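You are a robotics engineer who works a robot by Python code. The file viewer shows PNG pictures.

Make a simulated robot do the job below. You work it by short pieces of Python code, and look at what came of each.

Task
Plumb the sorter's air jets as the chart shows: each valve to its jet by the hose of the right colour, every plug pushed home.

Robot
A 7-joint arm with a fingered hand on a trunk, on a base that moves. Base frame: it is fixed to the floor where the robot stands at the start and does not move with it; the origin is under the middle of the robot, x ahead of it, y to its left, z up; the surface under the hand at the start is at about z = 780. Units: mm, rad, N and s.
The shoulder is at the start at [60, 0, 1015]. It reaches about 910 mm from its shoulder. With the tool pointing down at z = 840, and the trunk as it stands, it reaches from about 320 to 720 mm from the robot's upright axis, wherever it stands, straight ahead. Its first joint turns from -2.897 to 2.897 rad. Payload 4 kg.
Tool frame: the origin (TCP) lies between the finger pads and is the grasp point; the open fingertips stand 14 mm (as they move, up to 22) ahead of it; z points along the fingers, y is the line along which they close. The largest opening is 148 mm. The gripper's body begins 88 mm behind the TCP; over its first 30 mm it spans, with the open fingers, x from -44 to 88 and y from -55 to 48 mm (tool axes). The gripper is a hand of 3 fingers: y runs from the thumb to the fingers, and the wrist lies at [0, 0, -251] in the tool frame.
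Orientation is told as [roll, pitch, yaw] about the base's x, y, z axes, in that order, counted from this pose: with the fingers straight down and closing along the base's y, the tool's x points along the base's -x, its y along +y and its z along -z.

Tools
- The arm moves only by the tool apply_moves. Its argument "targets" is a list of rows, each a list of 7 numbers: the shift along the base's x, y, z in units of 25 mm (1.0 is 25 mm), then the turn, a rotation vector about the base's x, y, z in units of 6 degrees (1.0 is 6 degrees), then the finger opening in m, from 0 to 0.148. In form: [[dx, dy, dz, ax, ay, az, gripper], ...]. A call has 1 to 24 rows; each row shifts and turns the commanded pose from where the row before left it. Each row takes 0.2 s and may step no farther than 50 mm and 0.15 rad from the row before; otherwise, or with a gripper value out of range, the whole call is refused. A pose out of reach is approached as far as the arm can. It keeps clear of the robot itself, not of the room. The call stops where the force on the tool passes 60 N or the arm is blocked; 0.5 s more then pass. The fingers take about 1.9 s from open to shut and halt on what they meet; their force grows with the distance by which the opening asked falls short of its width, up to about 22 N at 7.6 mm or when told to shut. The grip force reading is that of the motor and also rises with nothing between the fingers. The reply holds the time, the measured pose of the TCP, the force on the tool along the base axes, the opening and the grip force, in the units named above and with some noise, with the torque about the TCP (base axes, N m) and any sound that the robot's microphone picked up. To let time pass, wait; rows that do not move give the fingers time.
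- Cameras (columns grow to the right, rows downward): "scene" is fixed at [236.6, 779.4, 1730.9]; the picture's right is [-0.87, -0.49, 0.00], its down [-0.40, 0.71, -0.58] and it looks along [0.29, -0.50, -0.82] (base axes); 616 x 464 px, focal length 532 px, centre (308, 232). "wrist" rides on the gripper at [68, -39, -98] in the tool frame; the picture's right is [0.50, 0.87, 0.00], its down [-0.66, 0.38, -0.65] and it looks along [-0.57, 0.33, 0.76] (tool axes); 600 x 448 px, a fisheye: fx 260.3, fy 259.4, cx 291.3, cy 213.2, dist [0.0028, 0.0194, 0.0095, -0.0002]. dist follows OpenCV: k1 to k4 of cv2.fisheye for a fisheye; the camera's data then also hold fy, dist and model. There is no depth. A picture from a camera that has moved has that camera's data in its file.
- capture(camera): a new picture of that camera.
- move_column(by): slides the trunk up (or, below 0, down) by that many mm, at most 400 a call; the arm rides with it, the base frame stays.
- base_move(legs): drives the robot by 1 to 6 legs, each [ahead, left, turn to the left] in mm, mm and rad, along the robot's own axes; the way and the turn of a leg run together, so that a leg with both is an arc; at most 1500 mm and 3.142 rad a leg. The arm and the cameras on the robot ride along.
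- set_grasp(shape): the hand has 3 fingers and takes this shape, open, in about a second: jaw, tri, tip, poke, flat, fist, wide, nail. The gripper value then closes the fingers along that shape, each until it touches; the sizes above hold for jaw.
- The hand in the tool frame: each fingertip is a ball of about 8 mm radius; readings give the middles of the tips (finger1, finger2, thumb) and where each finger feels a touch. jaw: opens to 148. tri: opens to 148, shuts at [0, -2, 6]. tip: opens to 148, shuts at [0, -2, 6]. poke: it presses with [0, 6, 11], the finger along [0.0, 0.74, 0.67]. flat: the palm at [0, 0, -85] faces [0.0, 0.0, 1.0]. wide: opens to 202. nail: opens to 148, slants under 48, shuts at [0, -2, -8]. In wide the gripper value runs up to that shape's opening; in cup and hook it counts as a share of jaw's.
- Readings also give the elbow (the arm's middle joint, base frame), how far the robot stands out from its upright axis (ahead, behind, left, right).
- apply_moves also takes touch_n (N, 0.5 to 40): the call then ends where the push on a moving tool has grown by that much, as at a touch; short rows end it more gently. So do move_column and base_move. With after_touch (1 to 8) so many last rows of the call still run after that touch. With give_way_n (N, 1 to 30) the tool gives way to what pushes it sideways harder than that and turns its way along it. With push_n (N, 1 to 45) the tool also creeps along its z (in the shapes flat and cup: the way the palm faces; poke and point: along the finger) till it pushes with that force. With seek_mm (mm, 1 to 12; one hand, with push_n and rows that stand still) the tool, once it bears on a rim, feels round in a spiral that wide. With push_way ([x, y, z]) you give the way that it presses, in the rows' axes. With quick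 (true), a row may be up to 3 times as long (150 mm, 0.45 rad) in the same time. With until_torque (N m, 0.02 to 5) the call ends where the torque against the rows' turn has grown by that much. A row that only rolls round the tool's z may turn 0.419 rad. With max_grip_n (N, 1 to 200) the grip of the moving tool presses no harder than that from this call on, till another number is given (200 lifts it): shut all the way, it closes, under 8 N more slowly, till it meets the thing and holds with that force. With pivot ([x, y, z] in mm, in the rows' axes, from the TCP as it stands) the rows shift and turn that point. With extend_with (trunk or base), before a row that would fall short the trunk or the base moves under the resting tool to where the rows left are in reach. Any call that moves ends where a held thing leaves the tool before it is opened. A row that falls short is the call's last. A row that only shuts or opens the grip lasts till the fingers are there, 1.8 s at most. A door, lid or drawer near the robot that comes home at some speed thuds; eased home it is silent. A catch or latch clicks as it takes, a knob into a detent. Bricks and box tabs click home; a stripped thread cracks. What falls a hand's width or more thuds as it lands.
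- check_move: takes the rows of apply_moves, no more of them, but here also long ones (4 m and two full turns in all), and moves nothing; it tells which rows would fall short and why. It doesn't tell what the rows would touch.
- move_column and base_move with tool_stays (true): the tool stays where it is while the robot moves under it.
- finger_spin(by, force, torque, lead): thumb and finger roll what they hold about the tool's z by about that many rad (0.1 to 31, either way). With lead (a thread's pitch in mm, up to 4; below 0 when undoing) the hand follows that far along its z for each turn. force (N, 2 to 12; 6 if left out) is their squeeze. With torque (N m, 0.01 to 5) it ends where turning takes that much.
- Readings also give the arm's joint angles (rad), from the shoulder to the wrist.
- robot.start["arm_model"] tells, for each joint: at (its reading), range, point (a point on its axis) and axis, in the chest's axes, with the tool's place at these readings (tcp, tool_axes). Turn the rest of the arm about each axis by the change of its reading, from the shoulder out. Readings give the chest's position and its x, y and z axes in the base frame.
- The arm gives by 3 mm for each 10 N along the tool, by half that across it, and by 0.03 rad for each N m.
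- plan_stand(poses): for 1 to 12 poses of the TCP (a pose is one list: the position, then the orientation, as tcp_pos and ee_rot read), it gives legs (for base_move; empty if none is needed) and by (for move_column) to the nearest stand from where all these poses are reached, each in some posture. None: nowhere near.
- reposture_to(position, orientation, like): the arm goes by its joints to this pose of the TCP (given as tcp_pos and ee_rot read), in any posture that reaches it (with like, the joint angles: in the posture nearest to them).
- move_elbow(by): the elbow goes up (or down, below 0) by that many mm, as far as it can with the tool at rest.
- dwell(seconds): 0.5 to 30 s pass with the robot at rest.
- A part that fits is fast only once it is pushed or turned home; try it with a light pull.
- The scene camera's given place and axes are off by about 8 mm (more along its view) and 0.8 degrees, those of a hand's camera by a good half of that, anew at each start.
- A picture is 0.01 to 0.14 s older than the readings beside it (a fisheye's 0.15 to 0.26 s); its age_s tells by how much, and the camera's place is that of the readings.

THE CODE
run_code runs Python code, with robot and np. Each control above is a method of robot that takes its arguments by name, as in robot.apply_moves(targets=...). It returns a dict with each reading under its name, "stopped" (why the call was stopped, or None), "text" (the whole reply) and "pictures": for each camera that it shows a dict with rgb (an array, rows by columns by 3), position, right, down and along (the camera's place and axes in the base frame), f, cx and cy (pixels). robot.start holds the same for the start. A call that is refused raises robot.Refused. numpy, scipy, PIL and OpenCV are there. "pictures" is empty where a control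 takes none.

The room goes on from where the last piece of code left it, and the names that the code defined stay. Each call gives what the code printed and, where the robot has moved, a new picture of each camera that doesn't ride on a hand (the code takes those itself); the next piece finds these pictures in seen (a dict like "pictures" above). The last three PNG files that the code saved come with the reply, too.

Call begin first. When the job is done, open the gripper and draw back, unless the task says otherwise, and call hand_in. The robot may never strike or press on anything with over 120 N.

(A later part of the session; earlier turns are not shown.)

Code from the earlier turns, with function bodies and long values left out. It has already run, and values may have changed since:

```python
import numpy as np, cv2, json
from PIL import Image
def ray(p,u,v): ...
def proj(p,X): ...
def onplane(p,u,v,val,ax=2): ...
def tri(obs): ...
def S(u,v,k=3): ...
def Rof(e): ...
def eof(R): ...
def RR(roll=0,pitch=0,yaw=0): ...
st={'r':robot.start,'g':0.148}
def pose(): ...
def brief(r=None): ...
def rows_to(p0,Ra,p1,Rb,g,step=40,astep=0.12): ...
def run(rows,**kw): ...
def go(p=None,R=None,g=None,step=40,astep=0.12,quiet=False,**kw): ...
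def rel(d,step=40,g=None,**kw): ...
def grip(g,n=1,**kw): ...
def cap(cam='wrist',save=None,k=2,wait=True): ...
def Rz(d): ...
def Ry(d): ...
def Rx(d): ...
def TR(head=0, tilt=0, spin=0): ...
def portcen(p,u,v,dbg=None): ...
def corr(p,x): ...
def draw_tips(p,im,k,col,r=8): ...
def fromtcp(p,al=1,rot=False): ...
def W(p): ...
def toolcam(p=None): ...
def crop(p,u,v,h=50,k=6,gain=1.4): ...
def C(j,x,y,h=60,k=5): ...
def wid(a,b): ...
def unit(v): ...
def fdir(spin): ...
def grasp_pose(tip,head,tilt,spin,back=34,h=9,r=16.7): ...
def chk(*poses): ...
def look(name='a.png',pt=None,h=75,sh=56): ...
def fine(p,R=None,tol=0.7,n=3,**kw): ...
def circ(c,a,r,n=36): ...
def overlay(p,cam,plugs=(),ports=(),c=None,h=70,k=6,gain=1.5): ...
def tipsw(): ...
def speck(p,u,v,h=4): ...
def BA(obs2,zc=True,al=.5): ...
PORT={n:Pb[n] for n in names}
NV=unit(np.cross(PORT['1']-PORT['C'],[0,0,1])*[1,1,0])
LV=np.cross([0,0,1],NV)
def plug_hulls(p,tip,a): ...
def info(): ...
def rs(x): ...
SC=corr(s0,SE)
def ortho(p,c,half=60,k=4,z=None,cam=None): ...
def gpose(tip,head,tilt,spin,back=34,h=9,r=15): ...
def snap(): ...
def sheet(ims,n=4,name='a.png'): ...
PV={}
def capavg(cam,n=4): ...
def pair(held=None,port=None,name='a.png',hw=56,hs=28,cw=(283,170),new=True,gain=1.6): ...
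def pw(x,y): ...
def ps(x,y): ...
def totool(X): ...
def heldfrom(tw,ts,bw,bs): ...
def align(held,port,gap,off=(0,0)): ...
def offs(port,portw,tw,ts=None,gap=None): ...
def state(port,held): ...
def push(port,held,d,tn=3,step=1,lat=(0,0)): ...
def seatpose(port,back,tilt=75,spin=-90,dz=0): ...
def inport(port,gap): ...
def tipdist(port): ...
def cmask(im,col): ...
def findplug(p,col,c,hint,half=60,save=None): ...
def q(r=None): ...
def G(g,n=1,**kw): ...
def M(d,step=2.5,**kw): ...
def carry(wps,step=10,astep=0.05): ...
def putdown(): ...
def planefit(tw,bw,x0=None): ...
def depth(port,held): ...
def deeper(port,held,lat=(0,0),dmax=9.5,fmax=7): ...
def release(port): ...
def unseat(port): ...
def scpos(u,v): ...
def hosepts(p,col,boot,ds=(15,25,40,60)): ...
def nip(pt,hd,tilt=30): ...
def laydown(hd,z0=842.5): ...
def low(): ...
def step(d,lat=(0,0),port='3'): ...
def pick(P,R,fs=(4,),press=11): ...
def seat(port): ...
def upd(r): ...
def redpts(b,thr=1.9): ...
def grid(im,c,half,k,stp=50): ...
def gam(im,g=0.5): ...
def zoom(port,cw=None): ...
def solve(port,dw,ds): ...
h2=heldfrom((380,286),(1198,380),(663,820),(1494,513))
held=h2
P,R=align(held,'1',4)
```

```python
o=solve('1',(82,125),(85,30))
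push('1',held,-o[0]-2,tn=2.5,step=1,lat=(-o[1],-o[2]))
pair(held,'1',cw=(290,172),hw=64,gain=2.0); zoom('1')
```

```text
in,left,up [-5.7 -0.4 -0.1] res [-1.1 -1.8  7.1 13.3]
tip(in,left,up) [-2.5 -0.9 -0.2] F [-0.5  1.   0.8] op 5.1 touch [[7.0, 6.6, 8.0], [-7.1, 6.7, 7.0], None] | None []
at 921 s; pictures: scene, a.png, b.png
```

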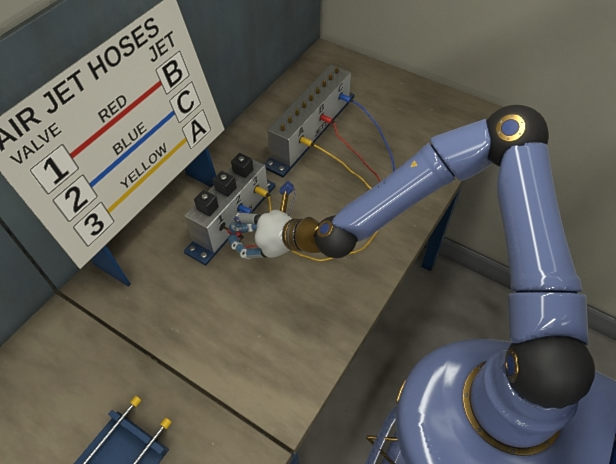

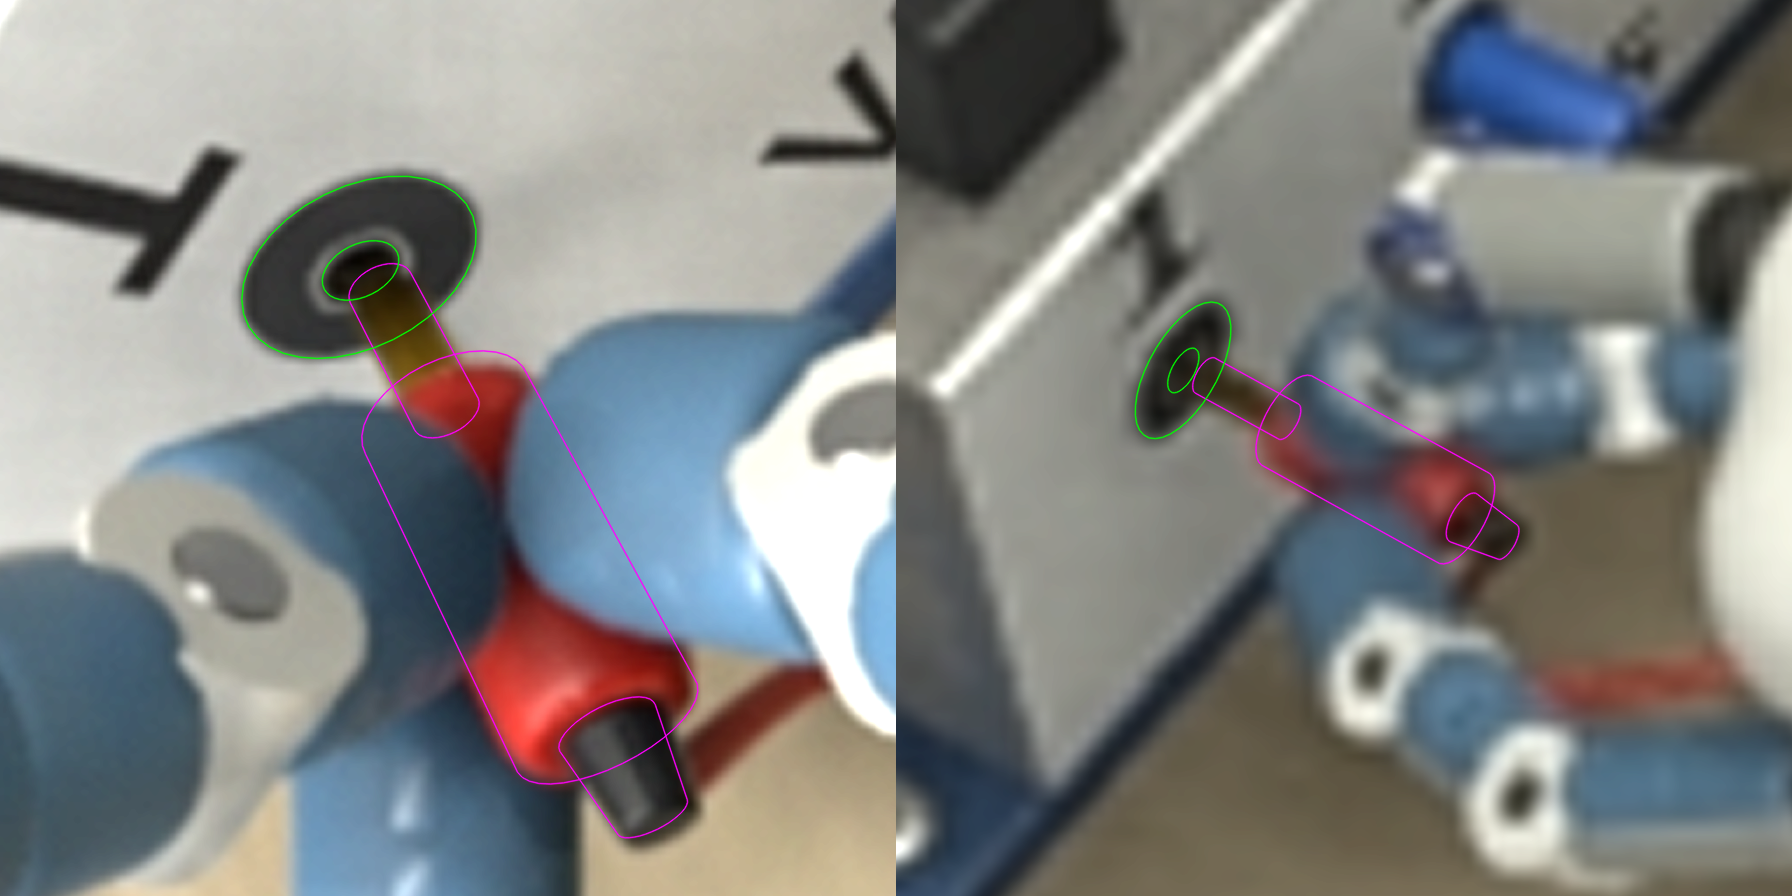

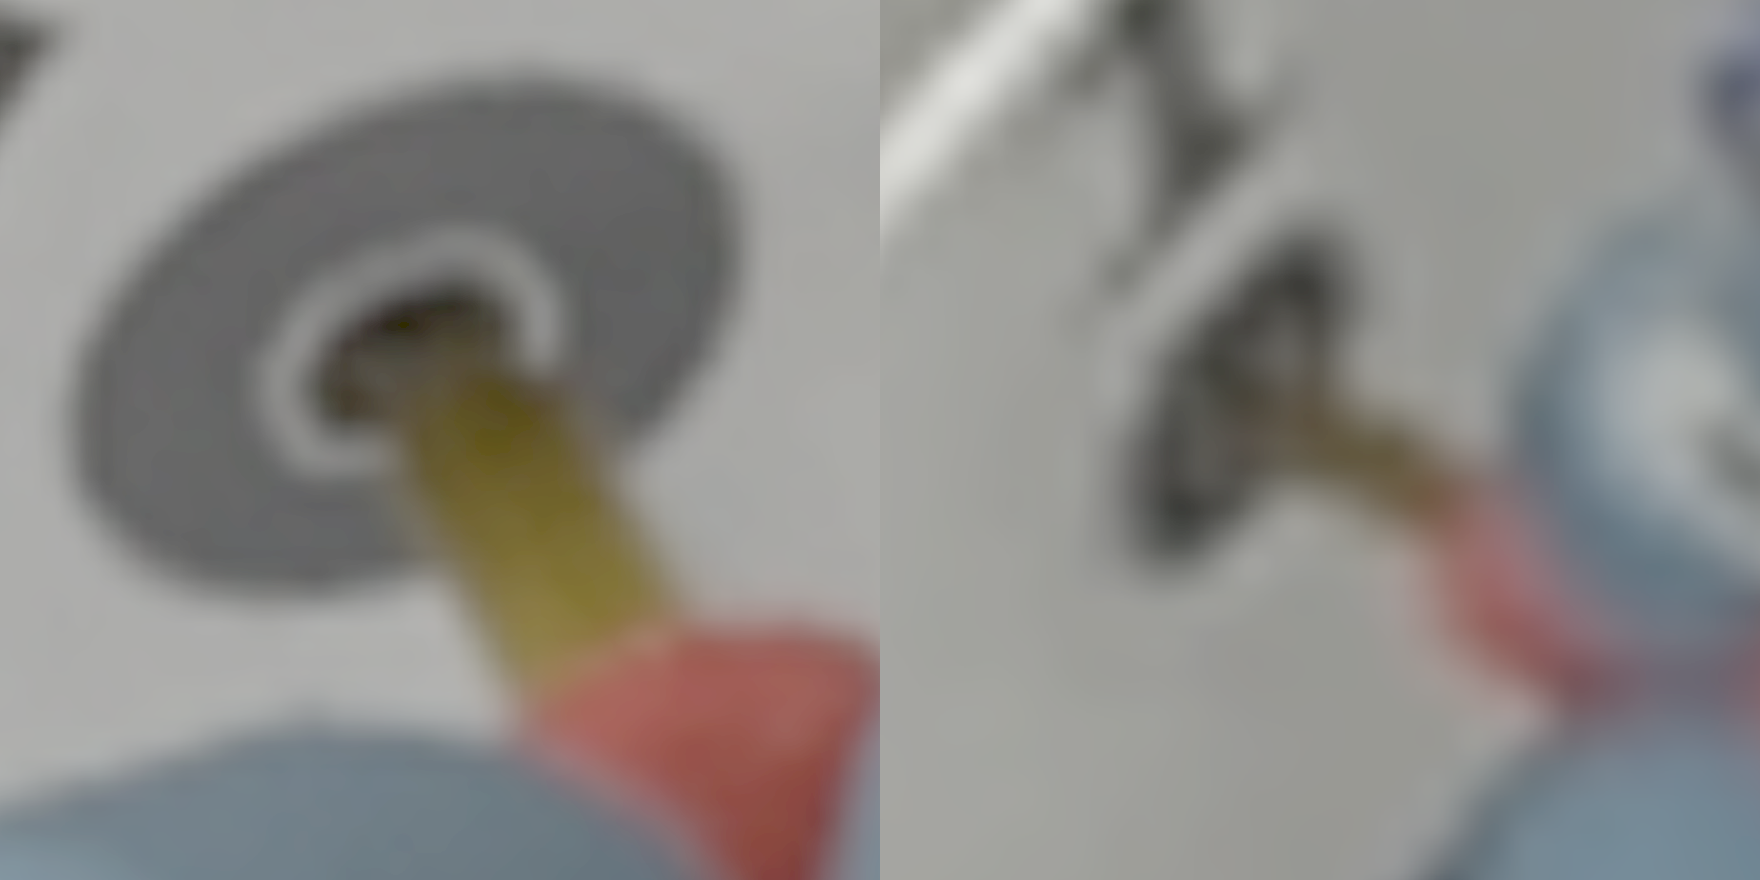

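```python
o=solve('1',(75,70),(40,27))
push('1',held,1.5,tn=2.5,step=1,lat=(-o[1],-o[2]))
pair(held,'1',cw=(290,172),hw=64,gain=2.0); zoom('1')
```

```text
in,left,up [-2.6 -0.1 -1.4] res [-0.7 -1.1  4.8  8.8]
tip(in,left,up) [0.1 0.4 1.6] F [ 0.4 -0.1  0.6] op 5.1 touch [[6.3, 5.7, 7.8], [-7.0, 6.5, 6.9], None] | None []
at 922 s; pictures: scene, a.png, b.png
```

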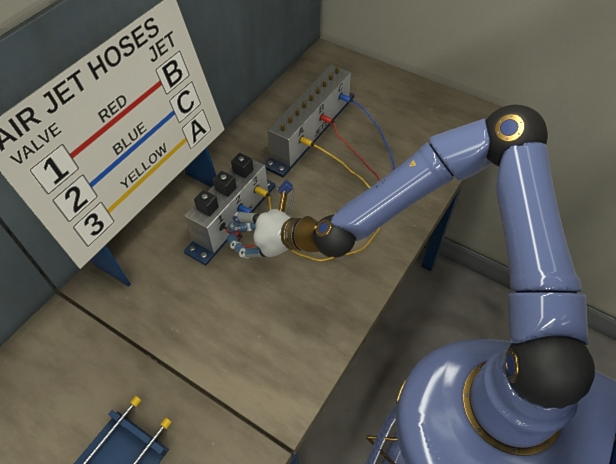

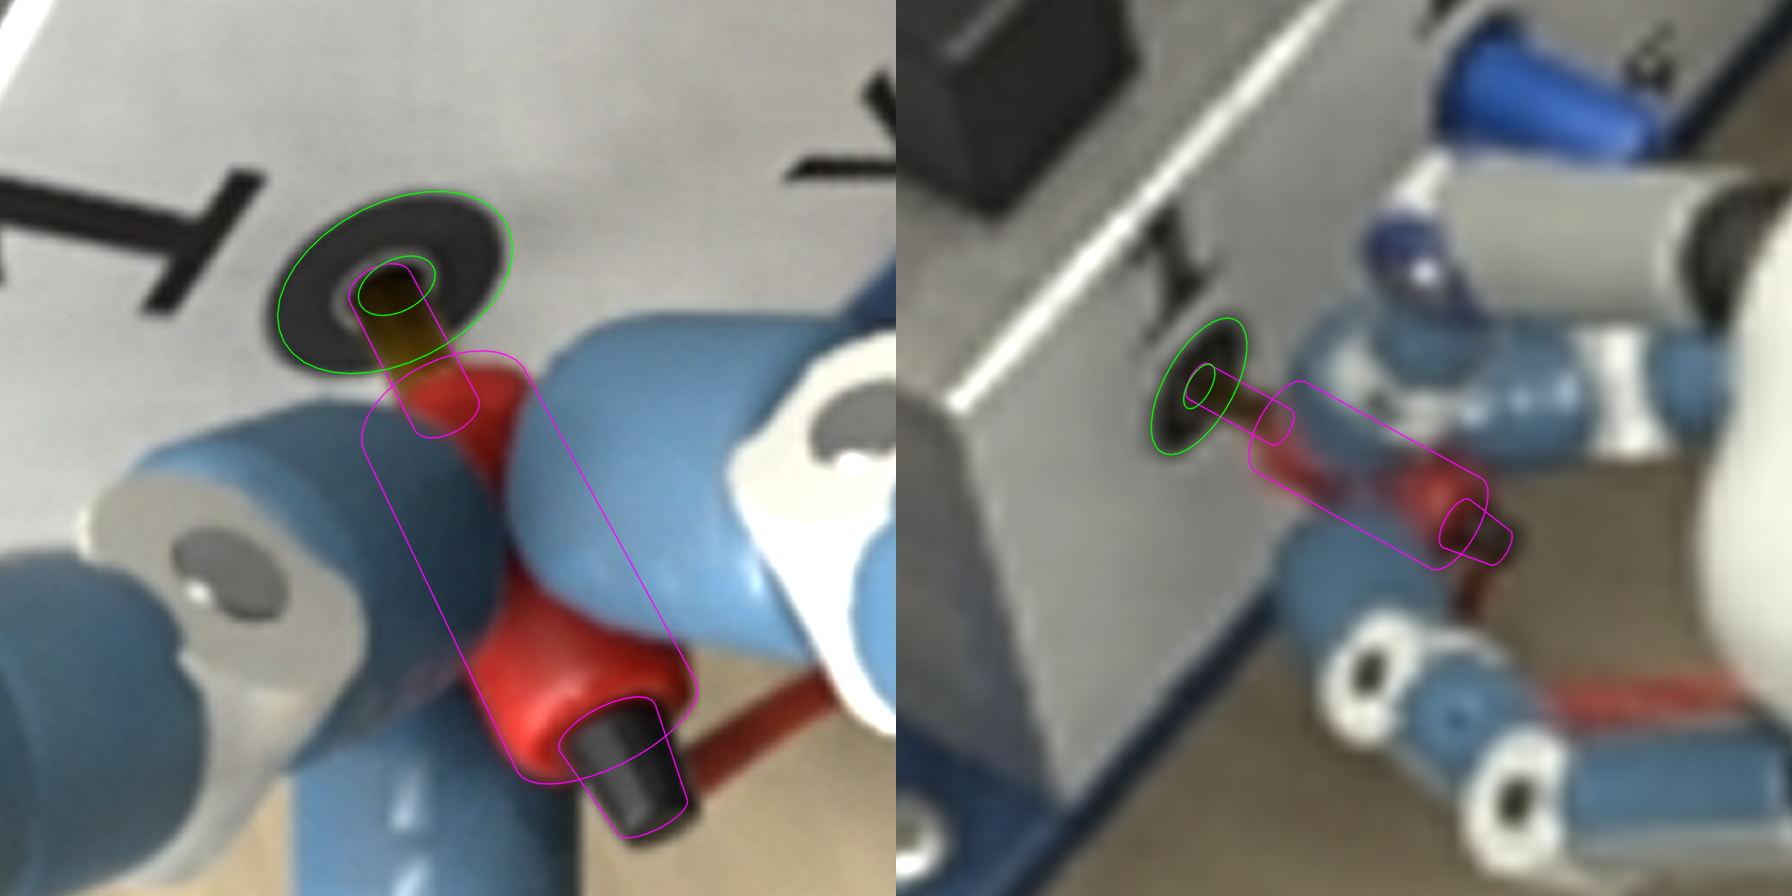

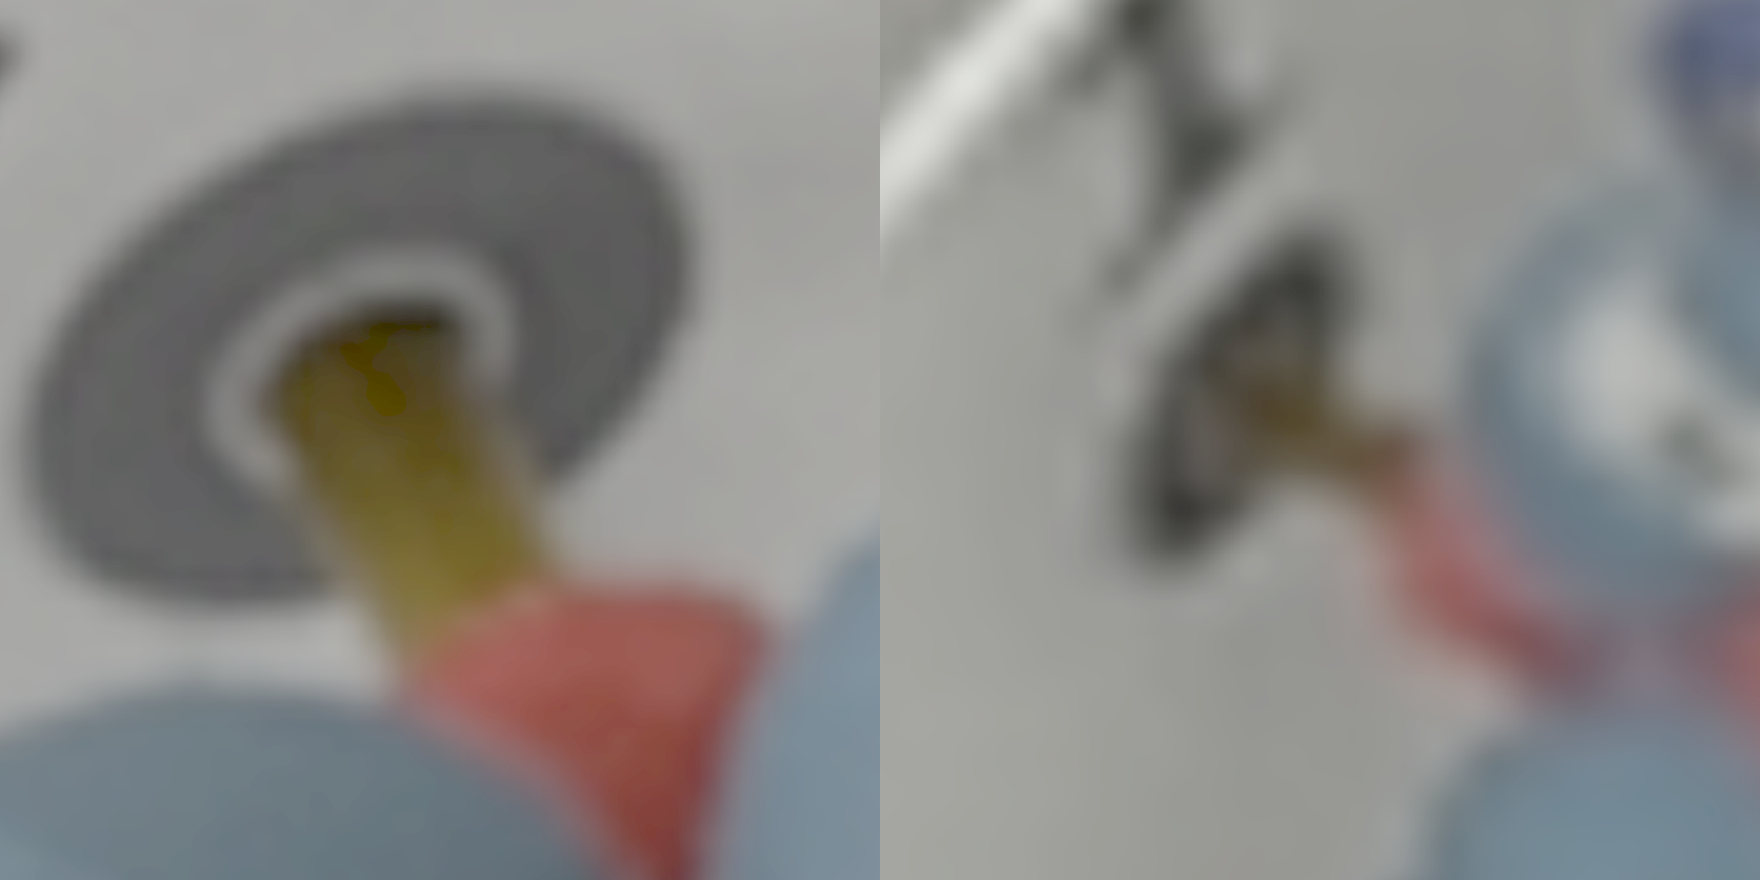

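```python
push('1',held,4.5,tn=2.5,step=0.8)
pair(held,'1',cw=(290,172),hw=64,gain=2.0); zoom('1')
```

```text
tip(in,left,up) [2.7 1.  2.1] F [ 0.1 -0.5 -0.4] op 5.1 touch [[6.5, 4.5, 7.7], [-7.4, 6.6, 6.7], None] | None []
at 924 s; pictures: scene, a.png, b.png
```

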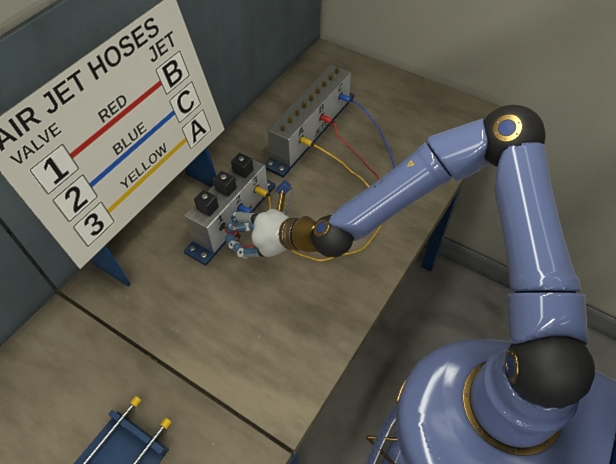

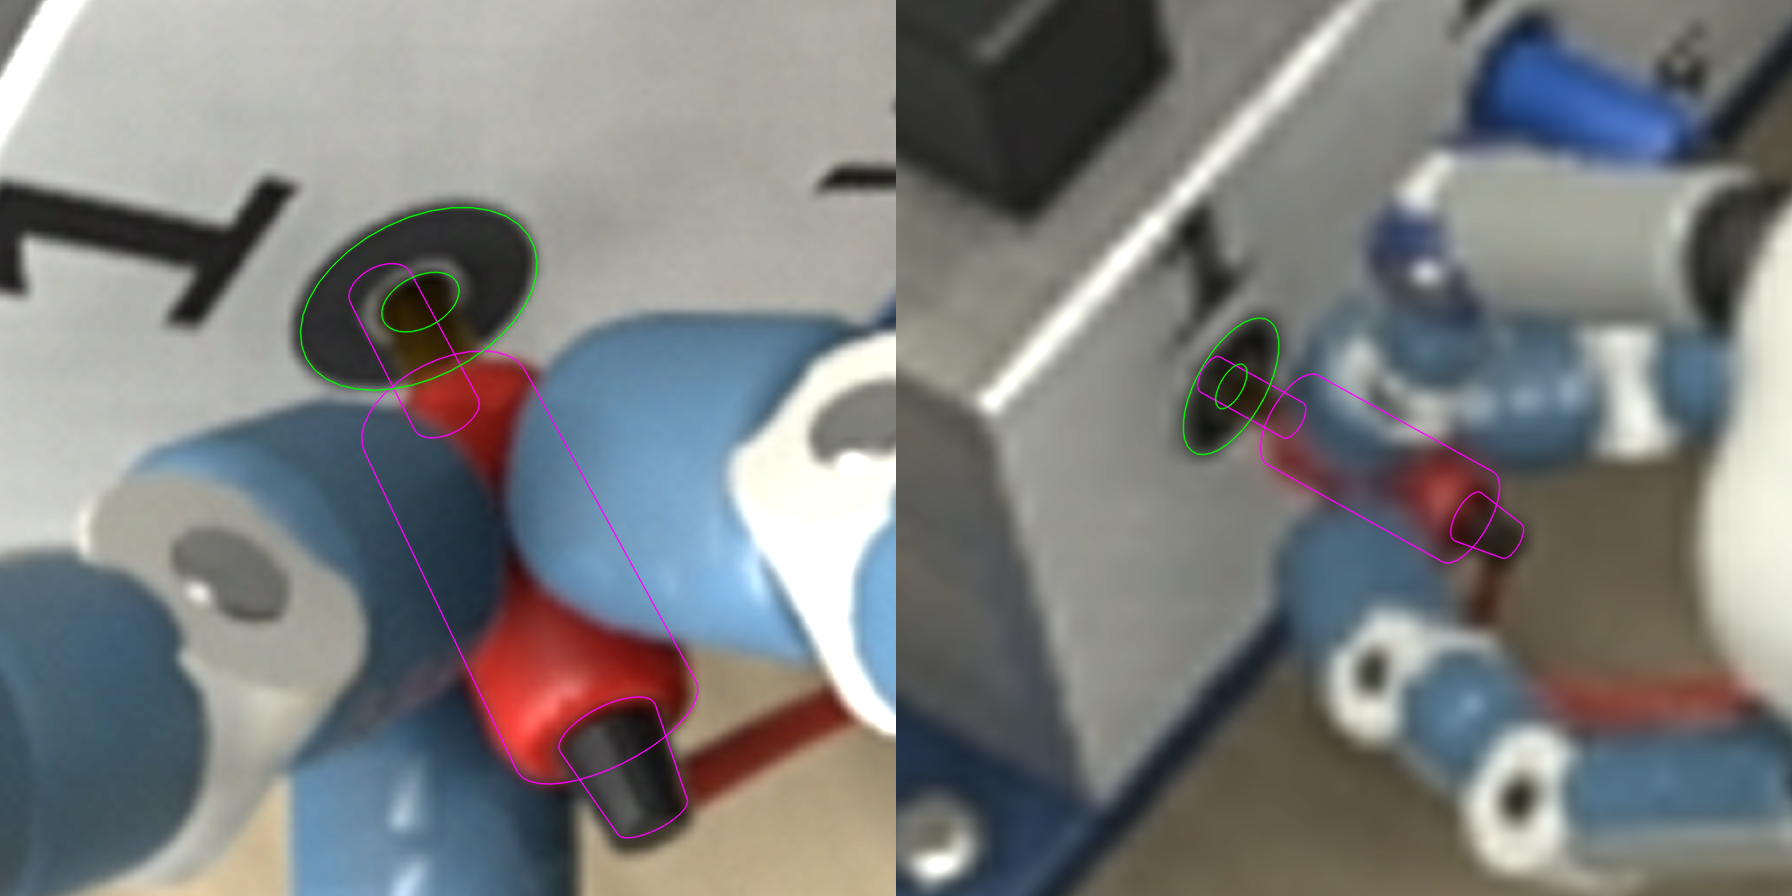

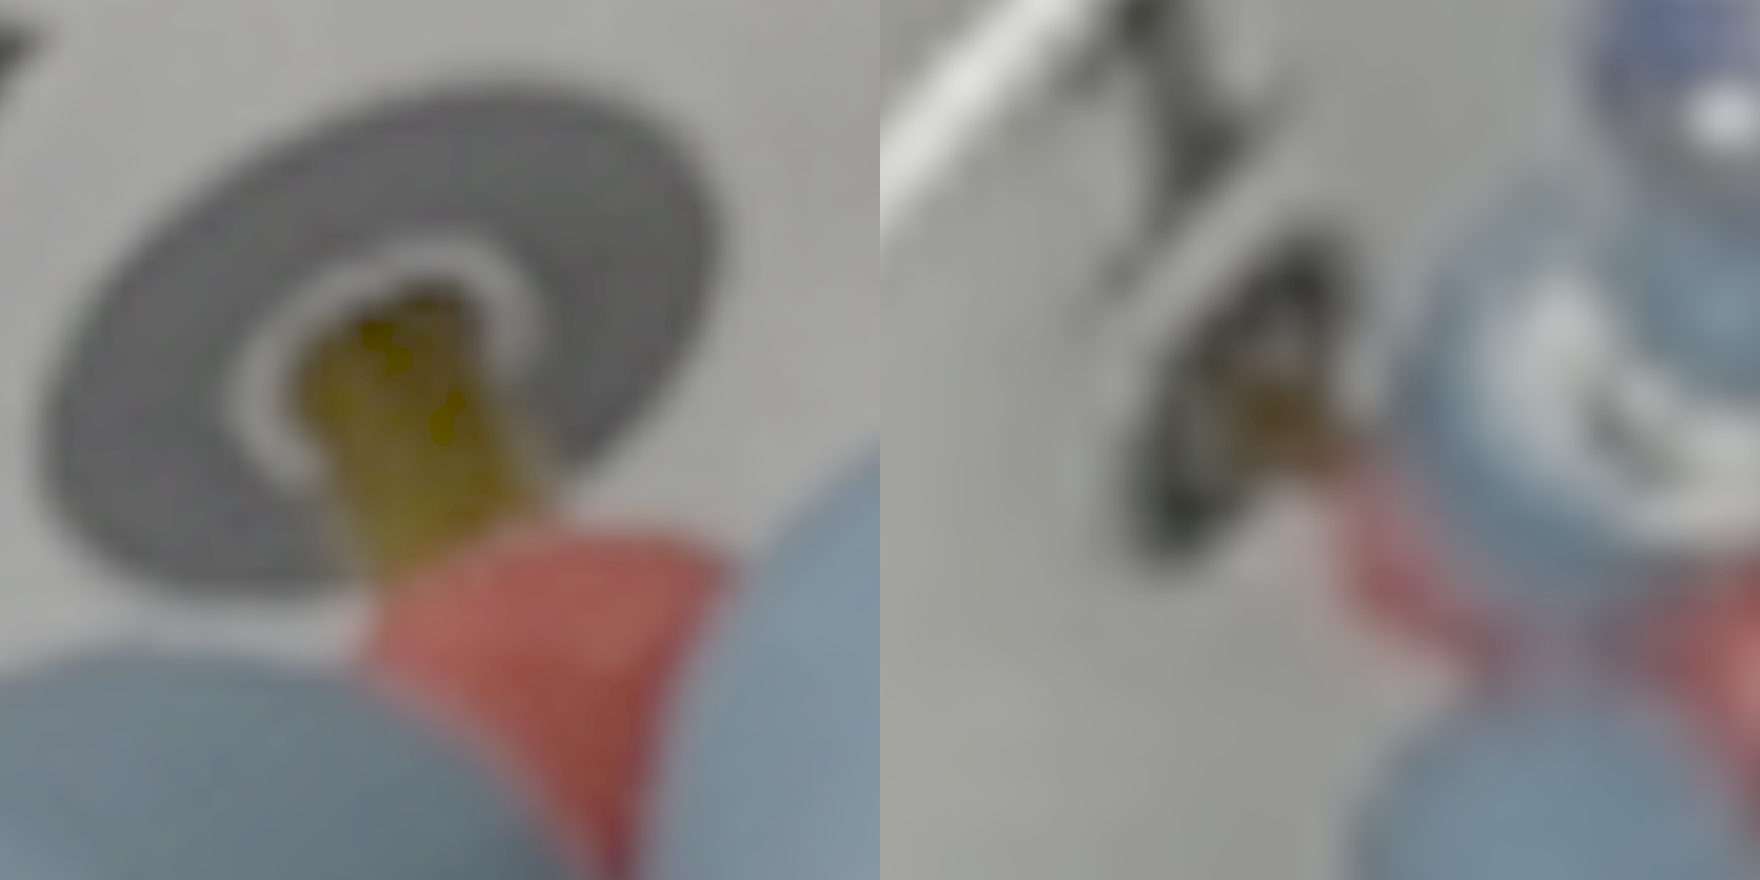

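```python
push('1',held,2.0,tn=2.5,step=0.8,lat=(-0.6,-0.6))
G(0.0,n=2,max_grip_n=8); deeper('1',held,(0,-0.3),dmax=9,fmax=7)
pair(held,'1',cw=(290,172),hw=64,gain=2.0)
```

```text
STOPPED stopped in row 3: the force on the tool changed by as much as was asked; the commanded pose now lies on the row's line, as far along as the tool got
tip(in,left,up) [5.  0.8 0.9] F [-1.6  0.   0.5] op 5.2 touch [[6.6, 5.5, 8.6], [-7.4, 7.4, 7.4], None] | stopped in row 3: the force on the tool changed by as much as was asked; the commanded pose now lies on the row's line, as far along as the tool got []
 p [674.0, 306.3, 853.5] F [-0.9, 0.1, -0.3] op 6.3 gf 5.4 tips [[12.2, 3.3, 5.8], [-12.5, 5.9, 6.3], [0.1, -6.1, 3.6]] touch-tip [[-6.0, 1.7, 1.4], [6.3, 0.1, -0.3], [-0.1, 5.9, 3.3]] None
tip(in,left,up) [ 5.2 -0.4  0.3] F [-4.   0.8 -0.4] op 6.4 touch [[5.5, 4.2, 6.9], [-6.7, 6.3, 5.9], [-0.1, 1.2, 5.9]] | None []
tip(in,left,up) [ 7.6 -0.5  0.3] F [-3.1  0.1  0.3] op 6.5 touch [[6.2, 4.8, 7.4], [-6.6, 6.4, 6.0], [0.7, 1.1, 5.6]] | None []
tip(in,left,up) [11.2 -0.4  0. ] F [-5.1  0.6  0.3] op 6.6 touch [[6.4, 5.0, 6.8], [-5.5, 5.6, 6.1], [0.7, 1.6, 5.7]] | None []
at 930 s; pictures: scene, a.png
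```

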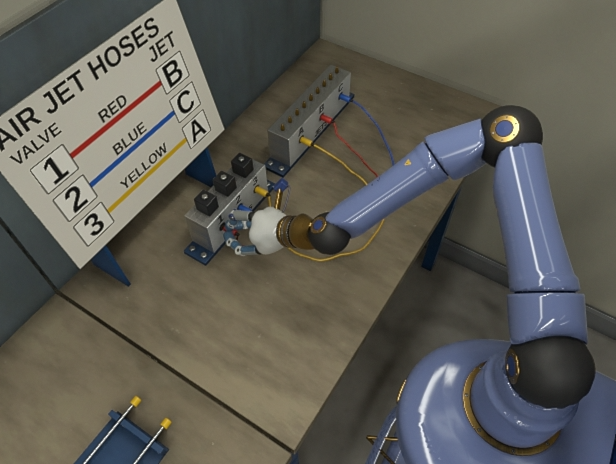

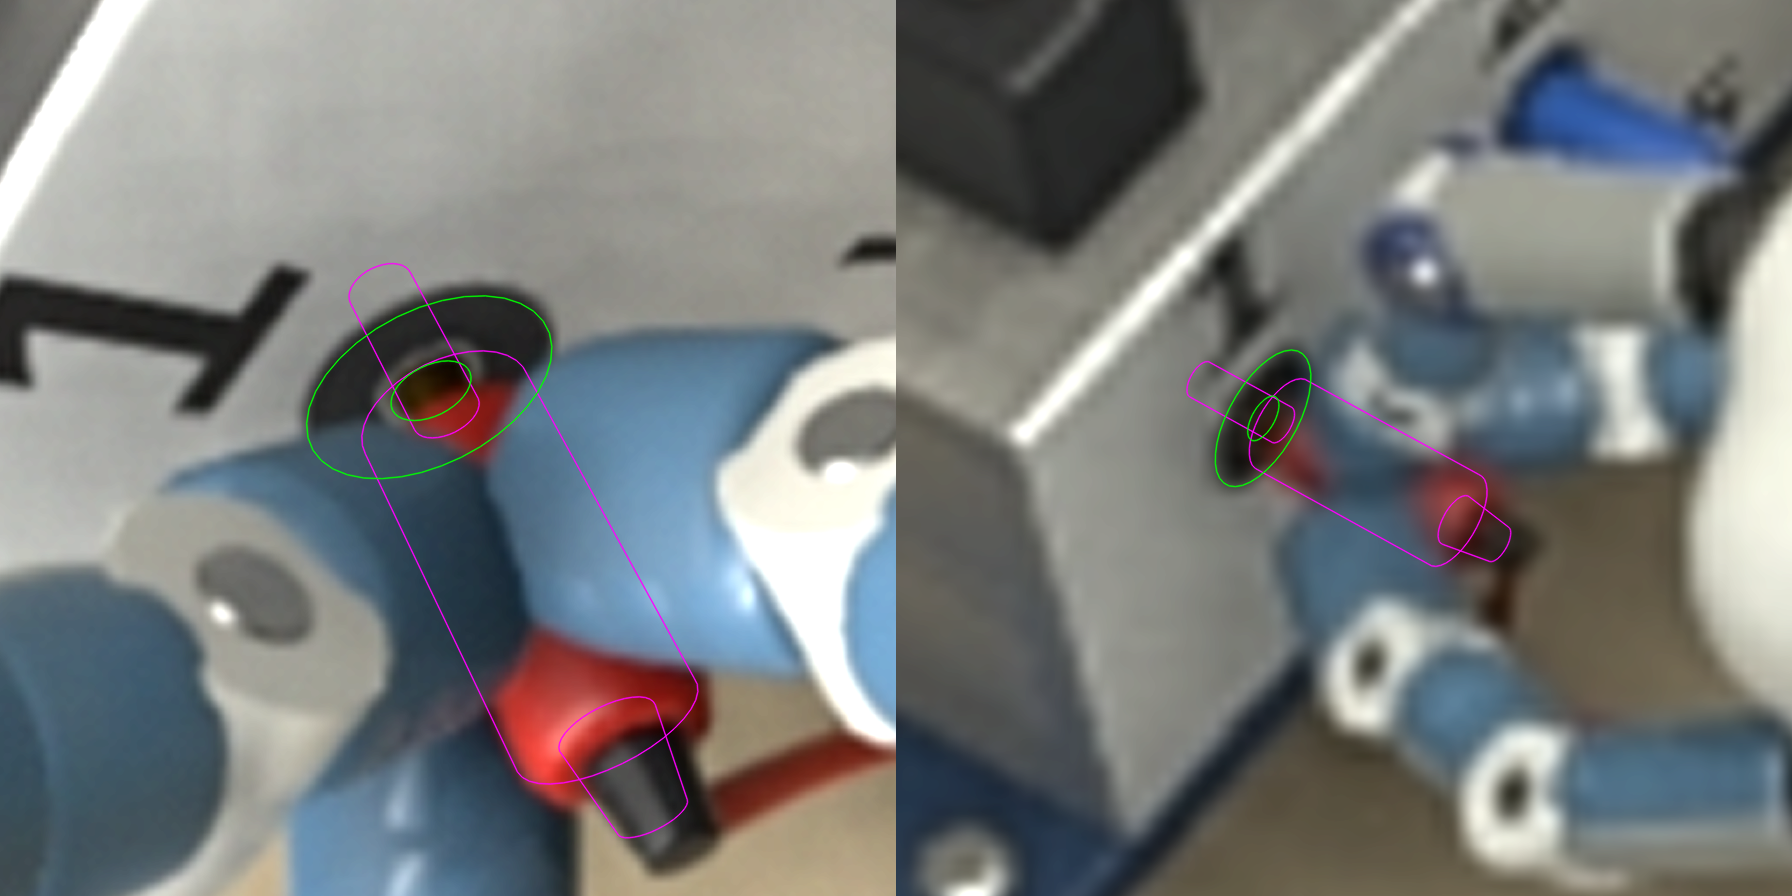

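```python
release('1')
P,R=seatpose('1',50,60,dz=1); chk((P,R))
go(P,R,step=4,astep=0.04); print(st['r']['joint angles'],st['r']['elbow'])
pair(inport('1',6),'1',cw=(285,160),hw=64,gain=1.8,hs=32)
```

```text
p [677.8, 306.9, 853.8] F [2.3, -0.1, 0.0] op 6.5 gf 8.4 tips [[11.1, 3.5, 4.5], [-11.6, 3.8, 6.1], [-0.2, -3.8, 2.6]] touch-tip [[-5.1, 2.0, 3.2], [6.4, 1.9, 0.2], [0.9, 4.1, 2.9]] None
 p [678.1, 306.6, 855.1] F [-0.7, -0.6, 0.6] op 20.8 gf 0.0 tips [[15.8, 8.6, 5.6], [-17.6, 8.8, 5.5], [-0.5, -18.2, 6.2]] touch-tip None None
 p [667.6, 305.8, 852.4] F [0.7, -1.2, 0.2] op 21.2 gf 0.0 tips [[15.8, 8.6, 5.6], [-17.6, 8.8, 5.5], [-0.5, -18.2, 6.2]] touch-tip None None
 p [667.6, 306.0, 852.4] F [1.2, -0.3, -0.1] op 27.3 gf 0.0 tips [[19.2, 10.7, 6.1], [-19.2, 11.4, 6.4], [0.0, -22.0, 6.3]] touch-tip None None
 p [660.9, 306.0, 853.4] F [0.0, -0.2, -0.6] op 28.0 gf 0.2 tips [[19.2, 10.7, 6.1], [-19.2, 11.4, 6.4], [0.0, -22.0, 6.3]] touch-tip None None
1 rows: every row is in reach
fingertips at the last pose, as now bent (base frame): [[652.0, 288.0, 834.0], [654.0, 326.0, 834.0], [669.0, 306.0, 862.0]]
t 935.3 p [654.0, 309.2, 846.3] e [-59.9   0.3  86.9] F [0.0, 0.3, -0.4] T [-0.03, -0.02, -0.02] op 27.7 gf 0.0 stop None
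[1.079, 1.112, 1.117, 2.189, -2.78, 0.846, -1.189] [251.7, 121.4, 1153.0]
at 936 s; pictures: scene, a.png
```

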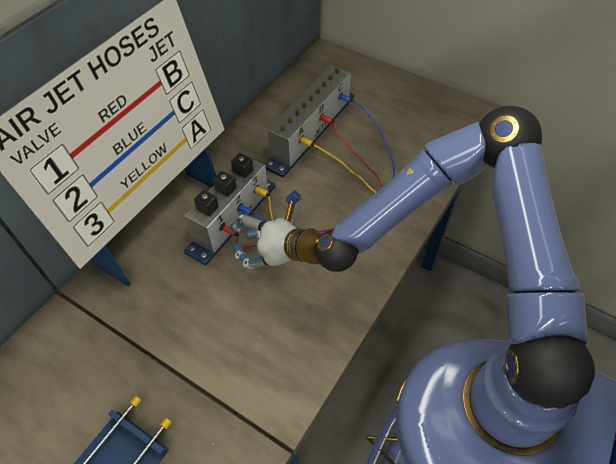

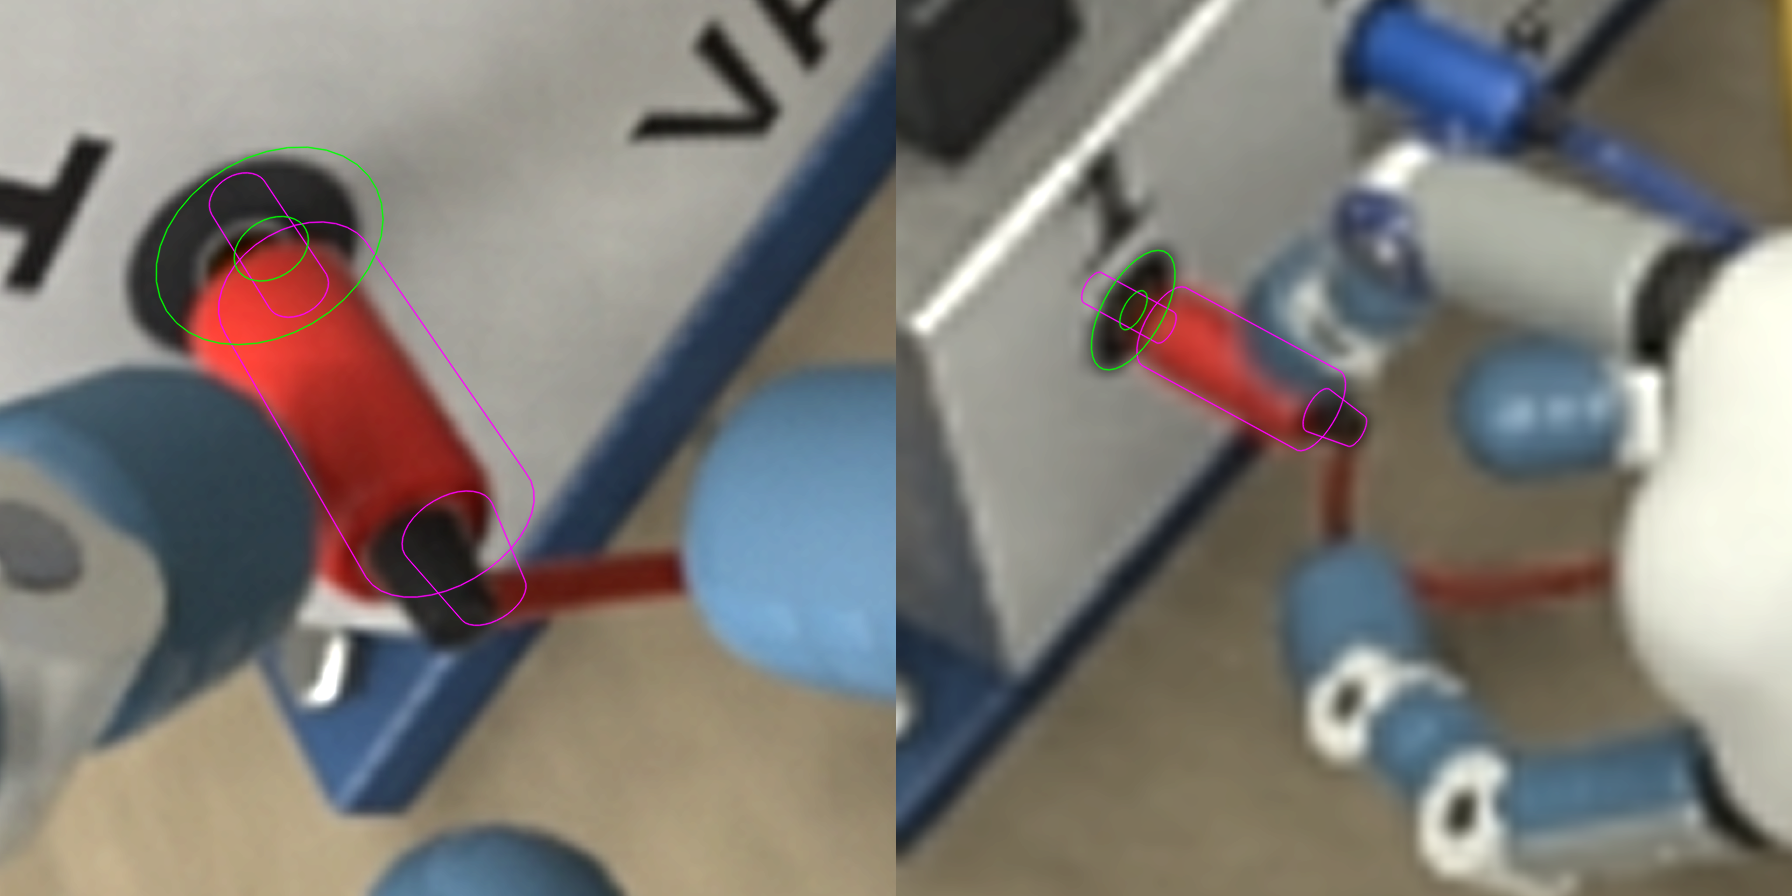

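```python
M(-NV*2-LV*1.0+[0,0,1.0],step=1.5)
seat('1'); print(st['r']['joint angles'])
pair(inport('1',0),'1',cw=(285,160),hw=64,gain=1.8,hs=32)
```

```text
p [651.3, 307.2, 847.3] F [-0.1, 0.6, 0.2] op 27.7 gf 0.1 tips [[19.2, 10.7, 6.1], [-19.2, 11.4, 6.4], [0.0, -22.0, 6.3]] touch-tip None None
 p [651.3, 307.1, 847.2] F [0.6, -0.6, -0.3] op 0.2 gf 4.1 tips [[5.9, 4.4, 6.7], [-6.9, 4.4, 6.4], [-0.3, -7.5, 5.9]] touch-tip None None
 p [651.3, 307.1, 847.2] F [0.2, -0.8, 0.4] op 0.2 gf 3.7 tips [[5.5, 3.1, 7.3], [-6.9, 4.4, 6.4], [-0.3, -7.5, 5.9]] touch-tip None None
tips(in,left,up) [-50.8   0.2   2.2] F [ 0.2 -0.8  0.4] op 0.2 touch [] | None []
tips(in,left,up) [-50.1  -0.6   1.2] F [-0.8  0.7  0.9] op 0.2 touch [] | None []
tips(in,left,up) [-46.8  -0.1   2.9] F [-3.   1.   0.6] op 0.2 touch [] | None []
tips(in,left,up) [-46.3   0.2   2.9] F [-4.9  0.9 -0.1] op 0.2 touch [None, [-44.0, 3.6, 0.2], None] | None []
tips(in,left,up) [-46.5   0.    3.1] F [-6.8 -0.1  0.2] op 0.2 touch [None, [-44.1, 3.1, -0.9], None] | None []
tips(in,left,up) [-46.9   0.3   2.3] F [-10.4  -0.1   0.7] op 0.2 touch [None, [-44.8, 3.7, -2.2], None] | None []
tips(in,left,up) [-46.5   0.1   2.8] F [-11.6   0.1   1.3] op 0.2 touch [None, [-42.9, 2.6, -1.4], None] | None []
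tips(in,left,up) [-44.3  -1.    2.7] F [-15.1   0.6   0.6] op 0.2 touch [[-41.7, -2.0, -1.3], [-41.5, 2.3, -1.4], None] | None []
tips(in,left,up) [-42.9   0.7   3.8] F [-15.7   0.3   1. ] op 0.2 touch [[-40.4, -0.3, 0.5], [-39.4, 3.9, 0.3], None] | None []
tips(in,left,up) [-40.4  -0.    1.8] F [-16.9  -1.1   1.8] op 0.2 touch [[-38.3, -2.1, -2.3], [-37.4, 3.3, -2.8], None] | None []
   >> 945.4 heard: snap
tips(in,left,up) [-40.2   0.3   2.2] F [-14.8   0.8   0.9] op 0.2 touch [[-37.2, -1.5, -2.0], [-37.4, 2.9, -2.3], None] | None ['heard: snap']
tips(in,left,up) [-40.    0.5   2. ] F [-18.5  -0.4   2.5] op 0.2 touch [[-38.6, -1.4, -2.2], [-36.4, 3.1, -2.1], None] | None []
tips(in,left,up) [-39.7   1.5   3.1] F [-23.1   0.5   2.3] op 0.2 touch [[-37.8, -1.0, -2.0], [-37.3, 4.2, -1.6], None] | None []
tips(in,left,up) [-37.8   0.    4.6] F [-25.3   1.3   1.8] op 0.2 touch [[-36.5, -2.7, -1.1], [-35.0, 2.8, -0.5], None] | None []
tips(in,left,up) [-37.4   0.4   5. ] F [-28.6   0.1   2.7] op 0.2 touch [[-35.0, -1.1, -0.5], [-34.8, 2.9, -1.1], None] | None []
snapped True
[1.051, 1.091, 1.108, 2.136, -2.737, 0.799, -1.203]
at 949 s; pictures: scene, a.png
```

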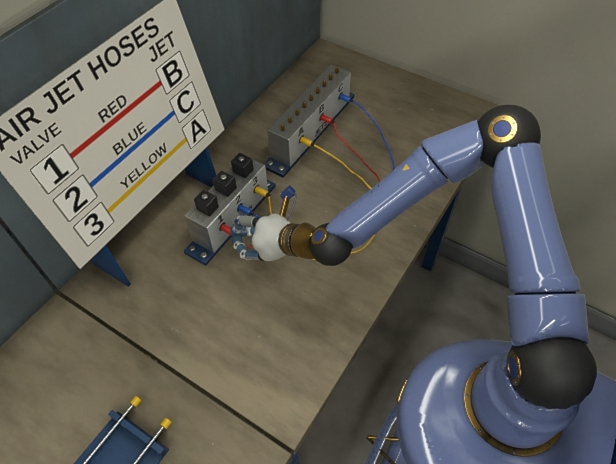

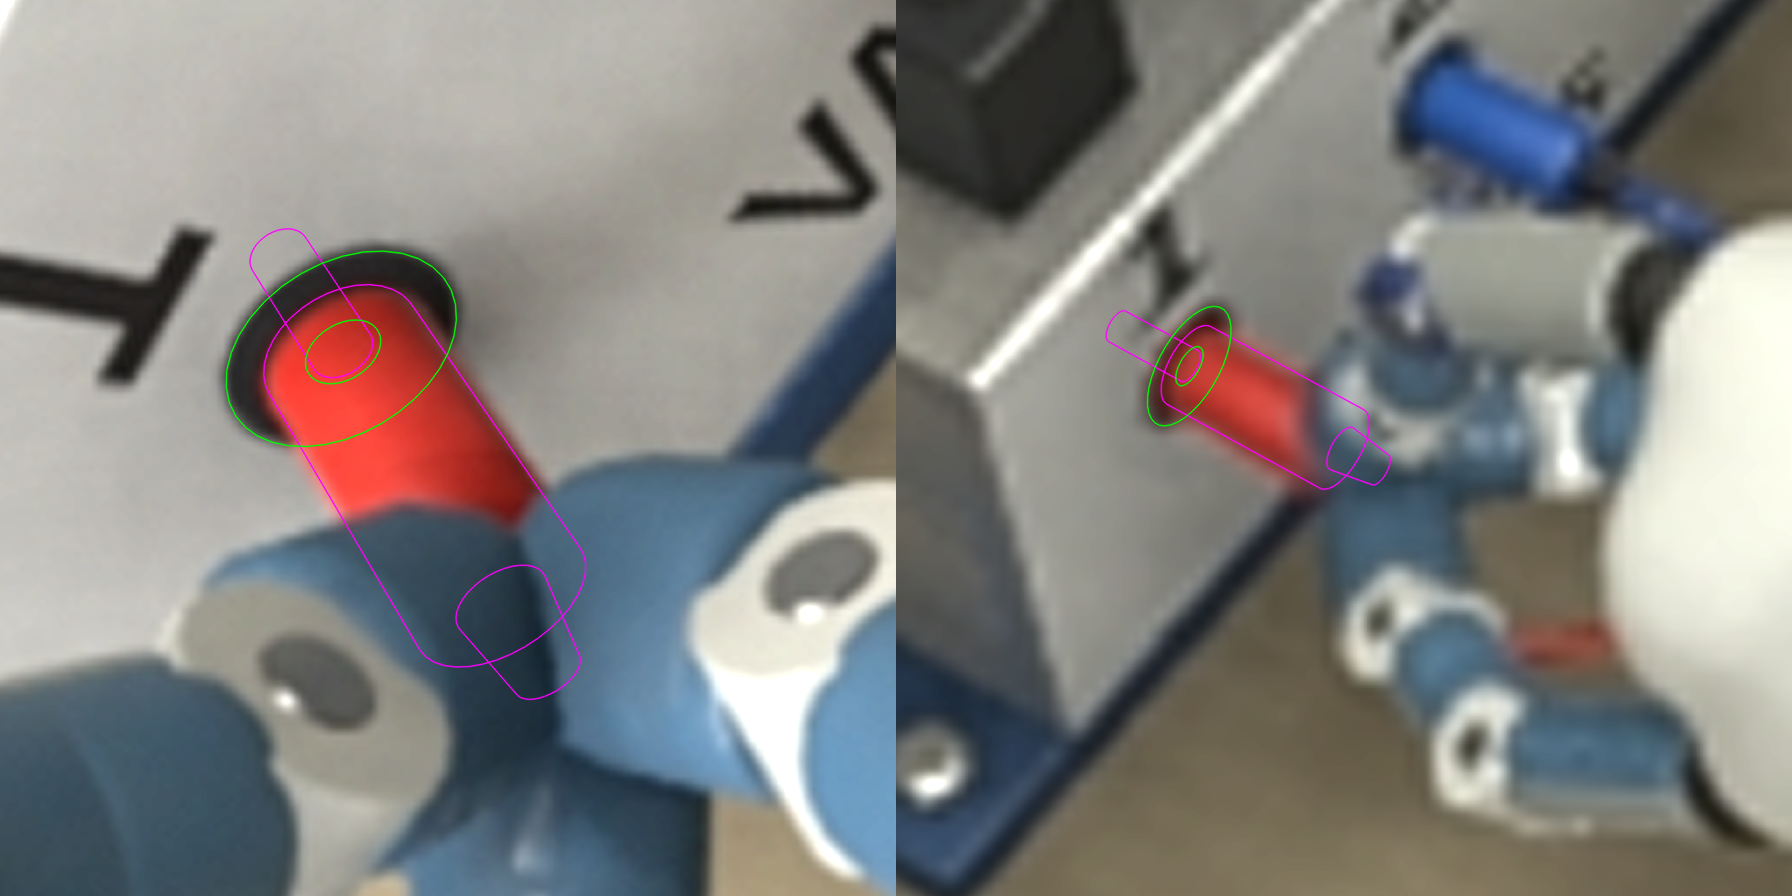

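```python
unseat('1'); print(st['r']['joint angles'])
a=cap(save='b.png')
```

```text
tips(in,left,up) [-40.    0.1   4.1] F [-5.  -0.2  0. ] op 0.2 touch [None, [-37.0, 2.5, 0.4], None] | None []
 p [662.0, 306.3, 849.0] F [0.5, -0.6, 0.0] op 34.4 gf 0.0 tips [[22.0, 13.4, 5.7], [-22.3, 11.9, 6.2], [0.8, -25.2, 5.9]] touch-tip None None
t 953.3 p [656.7, 306.0, 874.8] e [-42.1   0.   87. ] F [0.5, -1.1, 0.0] T [-0.01, -0.02, -0.01] op 34.8 gf 0.1 stop None
[0.901, 0.731, 0.953, 1.995, -1.906, 0.422, -1.637]
at 954 s; pictures: scene, a.png, b.png
```

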